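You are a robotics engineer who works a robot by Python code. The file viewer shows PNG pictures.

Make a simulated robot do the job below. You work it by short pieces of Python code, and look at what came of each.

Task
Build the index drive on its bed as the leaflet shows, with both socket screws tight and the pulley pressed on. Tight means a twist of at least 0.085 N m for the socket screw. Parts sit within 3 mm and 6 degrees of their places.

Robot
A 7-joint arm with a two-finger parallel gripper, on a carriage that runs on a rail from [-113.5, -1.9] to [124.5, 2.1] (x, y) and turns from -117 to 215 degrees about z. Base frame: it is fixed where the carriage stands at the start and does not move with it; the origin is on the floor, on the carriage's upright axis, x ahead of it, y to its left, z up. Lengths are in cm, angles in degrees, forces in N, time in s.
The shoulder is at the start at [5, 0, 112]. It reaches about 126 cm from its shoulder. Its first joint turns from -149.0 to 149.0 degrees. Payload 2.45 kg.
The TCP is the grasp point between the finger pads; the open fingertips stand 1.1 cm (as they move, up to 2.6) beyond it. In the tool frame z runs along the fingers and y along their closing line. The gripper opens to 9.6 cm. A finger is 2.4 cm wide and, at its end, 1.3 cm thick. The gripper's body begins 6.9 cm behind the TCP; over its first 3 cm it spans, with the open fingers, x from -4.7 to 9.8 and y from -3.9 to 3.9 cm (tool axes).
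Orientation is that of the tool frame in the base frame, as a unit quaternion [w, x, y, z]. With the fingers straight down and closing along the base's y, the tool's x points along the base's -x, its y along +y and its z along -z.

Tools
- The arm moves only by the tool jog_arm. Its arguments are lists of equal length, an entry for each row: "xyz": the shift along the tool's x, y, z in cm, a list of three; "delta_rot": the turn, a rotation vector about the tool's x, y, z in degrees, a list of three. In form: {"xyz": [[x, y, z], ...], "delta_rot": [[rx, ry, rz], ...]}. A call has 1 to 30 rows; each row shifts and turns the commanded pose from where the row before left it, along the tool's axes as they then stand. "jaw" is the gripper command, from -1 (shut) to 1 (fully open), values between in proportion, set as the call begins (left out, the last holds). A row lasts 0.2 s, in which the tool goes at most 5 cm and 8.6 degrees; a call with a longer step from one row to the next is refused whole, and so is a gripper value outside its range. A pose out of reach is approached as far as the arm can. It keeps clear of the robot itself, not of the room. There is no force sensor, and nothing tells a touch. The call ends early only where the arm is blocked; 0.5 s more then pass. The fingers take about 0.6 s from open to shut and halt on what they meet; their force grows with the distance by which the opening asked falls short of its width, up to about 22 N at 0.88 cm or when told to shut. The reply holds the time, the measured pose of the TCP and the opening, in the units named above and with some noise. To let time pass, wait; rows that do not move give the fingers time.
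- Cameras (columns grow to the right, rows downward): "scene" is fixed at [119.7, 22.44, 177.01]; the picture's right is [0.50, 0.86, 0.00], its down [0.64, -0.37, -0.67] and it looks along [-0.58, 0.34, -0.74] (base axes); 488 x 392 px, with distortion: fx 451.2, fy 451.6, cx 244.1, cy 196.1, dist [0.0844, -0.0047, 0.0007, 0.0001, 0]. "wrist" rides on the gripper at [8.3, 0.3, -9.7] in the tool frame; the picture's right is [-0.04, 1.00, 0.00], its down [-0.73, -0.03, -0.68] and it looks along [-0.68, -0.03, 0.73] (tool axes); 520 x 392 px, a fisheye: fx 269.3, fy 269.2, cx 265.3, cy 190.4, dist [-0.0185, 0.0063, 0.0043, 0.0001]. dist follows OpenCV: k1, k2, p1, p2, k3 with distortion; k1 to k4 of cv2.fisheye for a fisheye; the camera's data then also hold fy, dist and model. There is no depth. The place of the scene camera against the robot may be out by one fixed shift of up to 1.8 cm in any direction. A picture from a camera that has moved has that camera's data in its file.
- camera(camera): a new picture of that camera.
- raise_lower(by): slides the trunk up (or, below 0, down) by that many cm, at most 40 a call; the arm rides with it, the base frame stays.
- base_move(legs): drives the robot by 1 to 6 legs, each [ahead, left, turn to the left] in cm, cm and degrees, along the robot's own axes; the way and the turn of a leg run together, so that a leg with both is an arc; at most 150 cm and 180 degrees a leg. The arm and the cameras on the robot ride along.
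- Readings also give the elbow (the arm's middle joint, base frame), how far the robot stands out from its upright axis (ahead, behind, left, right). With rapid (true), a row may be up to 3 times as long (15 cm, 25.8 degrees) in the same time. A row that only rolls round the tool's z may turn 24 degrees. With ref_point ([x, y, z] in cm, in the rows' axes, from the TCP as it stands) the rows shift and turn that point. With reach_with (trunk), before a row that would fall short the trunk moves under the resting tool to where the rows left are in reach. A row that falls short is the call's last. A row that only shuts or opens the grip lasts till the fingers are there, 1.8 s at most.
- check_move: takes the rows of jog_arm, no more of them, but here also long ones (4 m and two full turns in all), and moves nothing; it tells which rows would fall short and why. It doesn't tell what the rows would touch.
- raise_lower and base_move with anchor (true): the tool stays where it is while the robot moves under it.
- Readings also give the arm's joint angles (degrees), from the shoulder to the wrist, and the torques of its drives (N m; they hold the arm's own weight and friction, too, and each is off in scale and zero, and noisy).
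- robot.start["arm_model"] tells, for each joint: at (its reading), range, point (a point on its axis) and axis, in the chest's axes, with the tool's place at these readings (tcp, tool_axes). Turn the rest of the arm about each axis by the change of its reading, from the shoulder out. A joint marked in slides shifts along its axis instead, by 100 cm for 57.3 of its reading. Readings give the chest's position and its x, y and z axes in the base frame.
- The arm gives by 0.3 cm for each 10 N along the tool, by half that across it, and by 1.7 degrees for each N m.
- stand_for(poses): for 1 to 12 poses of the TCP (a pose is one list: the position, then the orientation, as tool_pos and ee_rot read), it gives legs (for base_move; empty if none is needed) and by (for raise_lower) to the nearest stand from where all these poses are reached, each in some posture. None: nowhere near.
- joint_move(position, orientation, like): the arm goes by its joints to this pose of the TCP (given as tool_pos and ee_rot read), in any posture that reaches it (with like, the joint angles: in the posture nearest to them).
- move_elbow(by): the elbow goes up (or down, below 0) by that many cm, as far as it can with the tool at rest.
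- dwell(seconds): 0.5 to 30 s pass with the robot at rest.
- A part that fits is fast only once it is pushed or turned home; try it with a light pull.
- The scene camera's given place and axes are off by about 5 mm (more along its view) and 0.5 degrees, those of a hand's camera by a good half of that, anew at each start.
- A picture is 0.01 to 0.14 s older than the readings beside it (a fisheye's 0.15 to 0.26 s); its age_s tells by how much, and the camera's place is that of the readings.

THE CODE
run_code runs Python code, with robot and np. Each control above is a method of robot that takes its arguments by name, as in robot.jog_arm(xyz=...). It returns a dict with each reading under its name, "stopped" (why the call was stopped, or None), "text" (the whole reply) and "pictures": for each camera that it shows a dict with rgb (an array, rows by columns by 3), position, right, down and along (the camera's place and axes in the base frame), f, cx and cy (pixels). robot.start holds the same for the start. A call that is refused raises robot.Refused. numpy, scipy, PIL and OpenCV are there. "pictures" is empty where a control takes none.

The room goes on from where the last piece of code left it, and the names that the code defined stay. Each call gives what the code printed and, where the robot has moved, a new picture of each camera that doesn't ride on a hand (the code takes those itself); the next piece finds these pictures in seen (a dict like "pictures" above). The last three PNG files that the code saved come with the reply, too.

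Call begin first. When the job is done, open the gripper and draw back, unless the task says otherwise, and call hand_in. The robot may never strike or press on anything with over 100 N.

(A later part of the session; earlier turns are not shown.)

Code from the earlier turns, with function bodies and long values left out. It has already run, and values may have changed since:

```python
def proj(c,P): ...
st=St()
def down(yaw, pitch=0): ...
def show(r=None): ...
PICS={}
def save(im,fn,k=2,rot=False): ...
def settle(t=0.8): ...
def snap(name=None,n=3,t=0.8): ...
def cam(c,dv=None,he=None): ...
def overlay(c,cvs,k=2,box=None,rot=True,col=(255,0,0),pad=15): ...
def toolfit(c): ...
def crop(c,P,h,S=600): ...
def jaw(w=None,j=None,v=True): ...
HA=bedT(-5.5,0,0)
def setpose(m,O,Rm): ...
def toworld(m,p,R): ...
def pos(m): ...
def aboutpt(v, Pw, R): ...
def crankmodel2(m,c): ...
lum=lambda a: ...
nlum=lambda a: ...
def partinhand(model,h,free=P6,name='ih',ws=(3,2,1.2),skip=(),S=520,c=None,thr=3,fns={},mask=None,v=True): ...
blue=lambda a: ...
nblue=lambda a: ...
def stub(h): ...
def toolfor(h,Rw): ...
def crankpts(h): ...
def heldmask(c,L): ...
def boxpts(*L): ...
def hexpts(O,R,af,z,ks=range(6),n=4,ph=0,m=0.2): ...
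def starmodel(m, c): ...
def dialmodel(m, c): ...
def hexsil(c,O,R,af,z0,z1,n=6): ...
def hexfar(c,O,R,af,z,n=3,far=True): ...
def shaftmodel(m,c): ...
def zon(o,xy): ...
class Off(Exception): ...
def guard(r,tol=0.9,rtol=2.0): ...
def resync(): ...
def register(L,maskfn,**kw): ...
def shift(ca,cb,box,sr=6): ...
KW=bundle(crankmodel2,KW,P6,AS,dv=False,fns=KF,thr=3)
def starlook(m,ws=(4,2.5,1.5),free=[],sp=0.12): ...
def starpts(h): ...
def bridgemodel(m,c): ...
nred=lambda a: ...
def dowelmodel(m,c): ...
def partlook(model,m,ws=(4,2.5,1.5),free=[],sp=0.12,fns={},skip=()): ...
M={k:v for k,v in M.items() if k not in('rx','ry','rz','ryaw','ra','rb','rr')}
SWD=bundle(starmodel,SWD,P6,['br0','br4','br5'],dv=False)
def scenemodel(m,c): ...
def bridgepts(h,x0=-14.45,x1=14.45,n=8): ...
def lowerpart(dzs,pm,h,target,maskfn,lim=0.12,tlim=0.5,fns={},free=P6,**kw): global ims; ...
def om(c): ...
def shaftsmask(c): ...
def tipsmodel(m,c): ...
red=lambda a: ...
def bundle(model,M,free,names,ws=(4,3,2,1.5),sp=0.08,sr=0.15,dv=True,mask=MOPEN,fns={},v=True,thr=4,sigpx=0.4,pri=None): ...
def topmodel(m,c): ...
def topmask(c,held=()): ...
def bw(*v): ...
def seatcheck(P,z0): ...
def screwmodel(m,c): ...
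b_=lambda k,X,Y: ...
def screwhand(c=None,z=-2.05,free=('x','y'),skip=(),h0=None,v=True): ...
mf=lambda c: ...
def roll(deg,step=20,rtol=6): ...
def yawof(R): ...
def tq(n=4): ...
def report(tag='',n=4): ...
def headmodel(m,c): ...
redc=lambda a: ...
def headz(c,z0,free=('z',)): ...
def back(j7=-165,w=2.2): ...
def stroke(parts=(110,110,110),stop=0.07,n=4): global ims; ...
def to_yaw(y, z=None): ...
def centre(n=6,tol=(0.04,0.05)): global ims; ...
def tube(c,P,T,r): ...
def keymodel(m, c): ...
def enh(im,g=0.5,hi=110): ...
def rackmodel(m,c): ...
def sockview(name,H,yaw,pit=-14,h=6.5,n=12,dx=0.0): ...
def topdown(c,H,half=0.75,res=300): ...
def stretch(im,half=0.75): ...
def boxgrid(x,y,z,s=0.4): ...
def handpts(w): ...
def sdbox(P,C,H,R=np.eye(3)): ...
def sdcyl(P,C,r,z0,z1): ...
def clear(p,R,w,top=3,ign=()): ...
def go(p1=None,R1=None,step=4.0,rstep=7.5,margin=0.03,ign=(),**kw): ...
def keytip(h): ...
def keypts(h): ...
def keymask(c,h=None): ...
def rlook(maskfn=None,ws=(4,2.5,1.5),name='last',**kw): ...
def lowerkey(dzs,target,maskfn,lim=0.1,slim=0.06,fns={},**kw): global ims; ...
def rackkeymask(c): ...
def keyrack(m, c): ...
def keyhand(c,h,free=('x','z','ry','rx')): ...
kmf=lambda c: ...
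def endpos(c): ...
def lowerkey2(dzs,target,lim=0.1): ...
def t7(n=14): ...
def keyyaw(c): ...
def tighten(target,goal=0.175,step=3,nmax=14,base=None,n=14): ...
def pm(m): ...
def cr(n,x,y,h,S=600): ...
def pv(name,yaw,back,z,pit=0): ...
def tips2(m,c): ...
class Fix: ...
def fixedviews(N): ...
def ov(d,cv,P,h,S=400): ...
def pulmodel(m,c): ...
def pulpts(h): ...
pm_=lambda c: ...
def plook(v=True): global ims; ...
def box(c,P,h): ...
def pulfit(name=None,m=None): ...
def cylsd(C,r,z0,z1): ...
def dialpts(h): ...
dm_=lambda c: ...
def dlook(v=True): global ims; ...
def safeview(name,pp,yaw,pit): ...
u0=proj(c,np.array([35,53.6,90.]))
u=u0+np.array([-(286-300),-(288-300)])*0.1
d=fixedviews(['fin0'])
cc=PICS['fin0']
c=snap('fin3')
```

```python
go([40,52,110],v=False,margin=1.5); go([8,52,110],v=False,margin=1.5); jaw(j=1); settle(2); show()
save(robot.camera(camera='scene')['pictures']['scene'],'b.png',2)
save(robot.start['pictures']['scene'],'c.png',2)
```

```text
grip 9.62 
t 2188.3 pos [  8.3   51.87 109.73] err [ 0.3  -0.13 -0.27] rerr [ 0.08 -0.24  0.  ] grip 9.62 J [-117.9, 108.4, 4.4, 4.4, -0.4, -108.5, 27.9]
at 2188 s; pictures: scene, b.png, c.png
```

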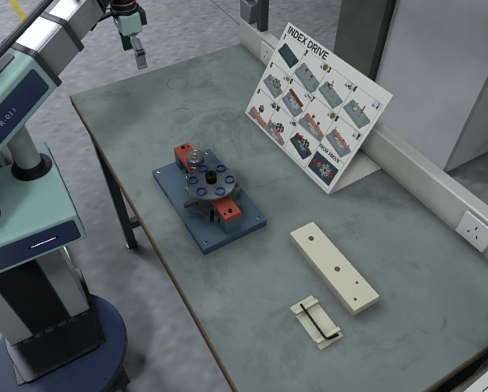

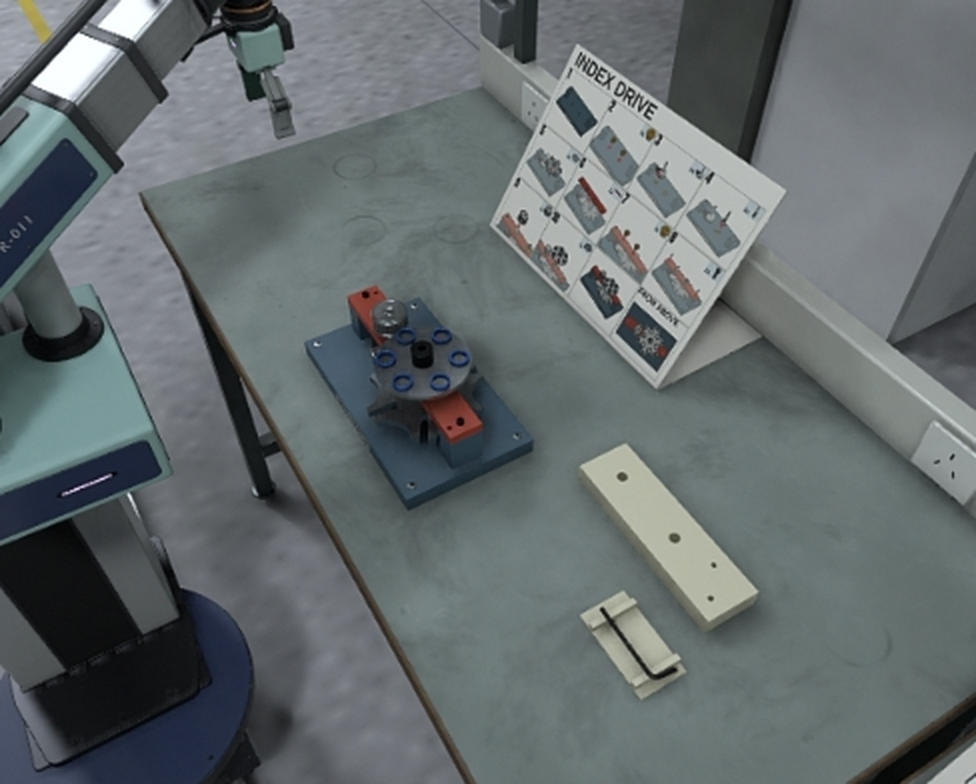

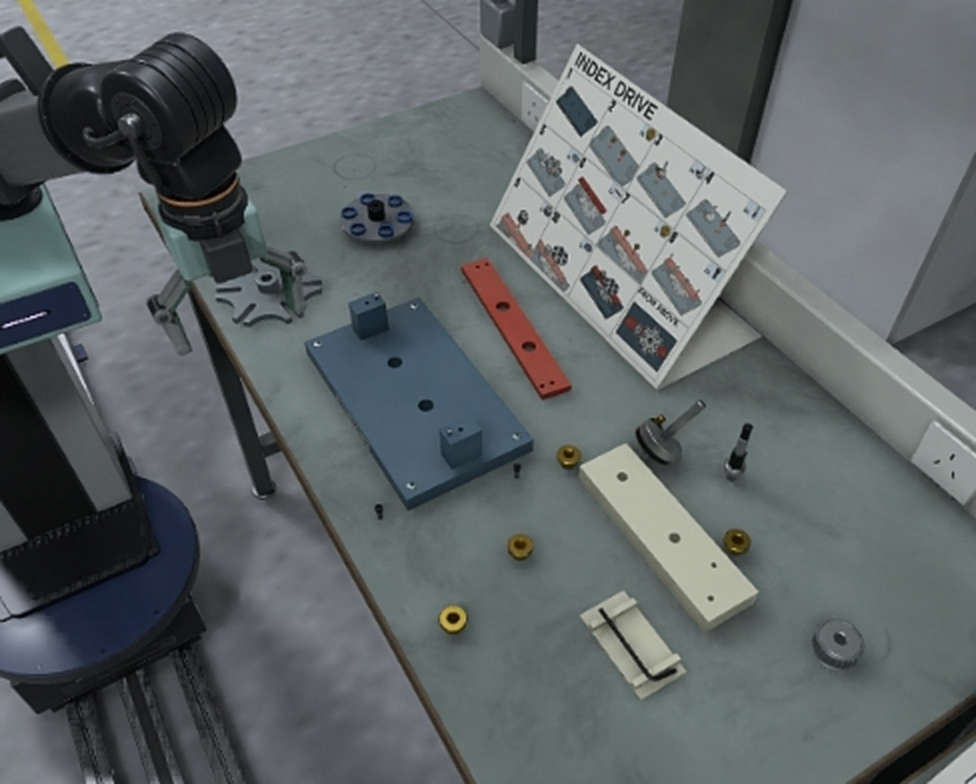

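Request:
hand_in()

```text
Handed in.
```

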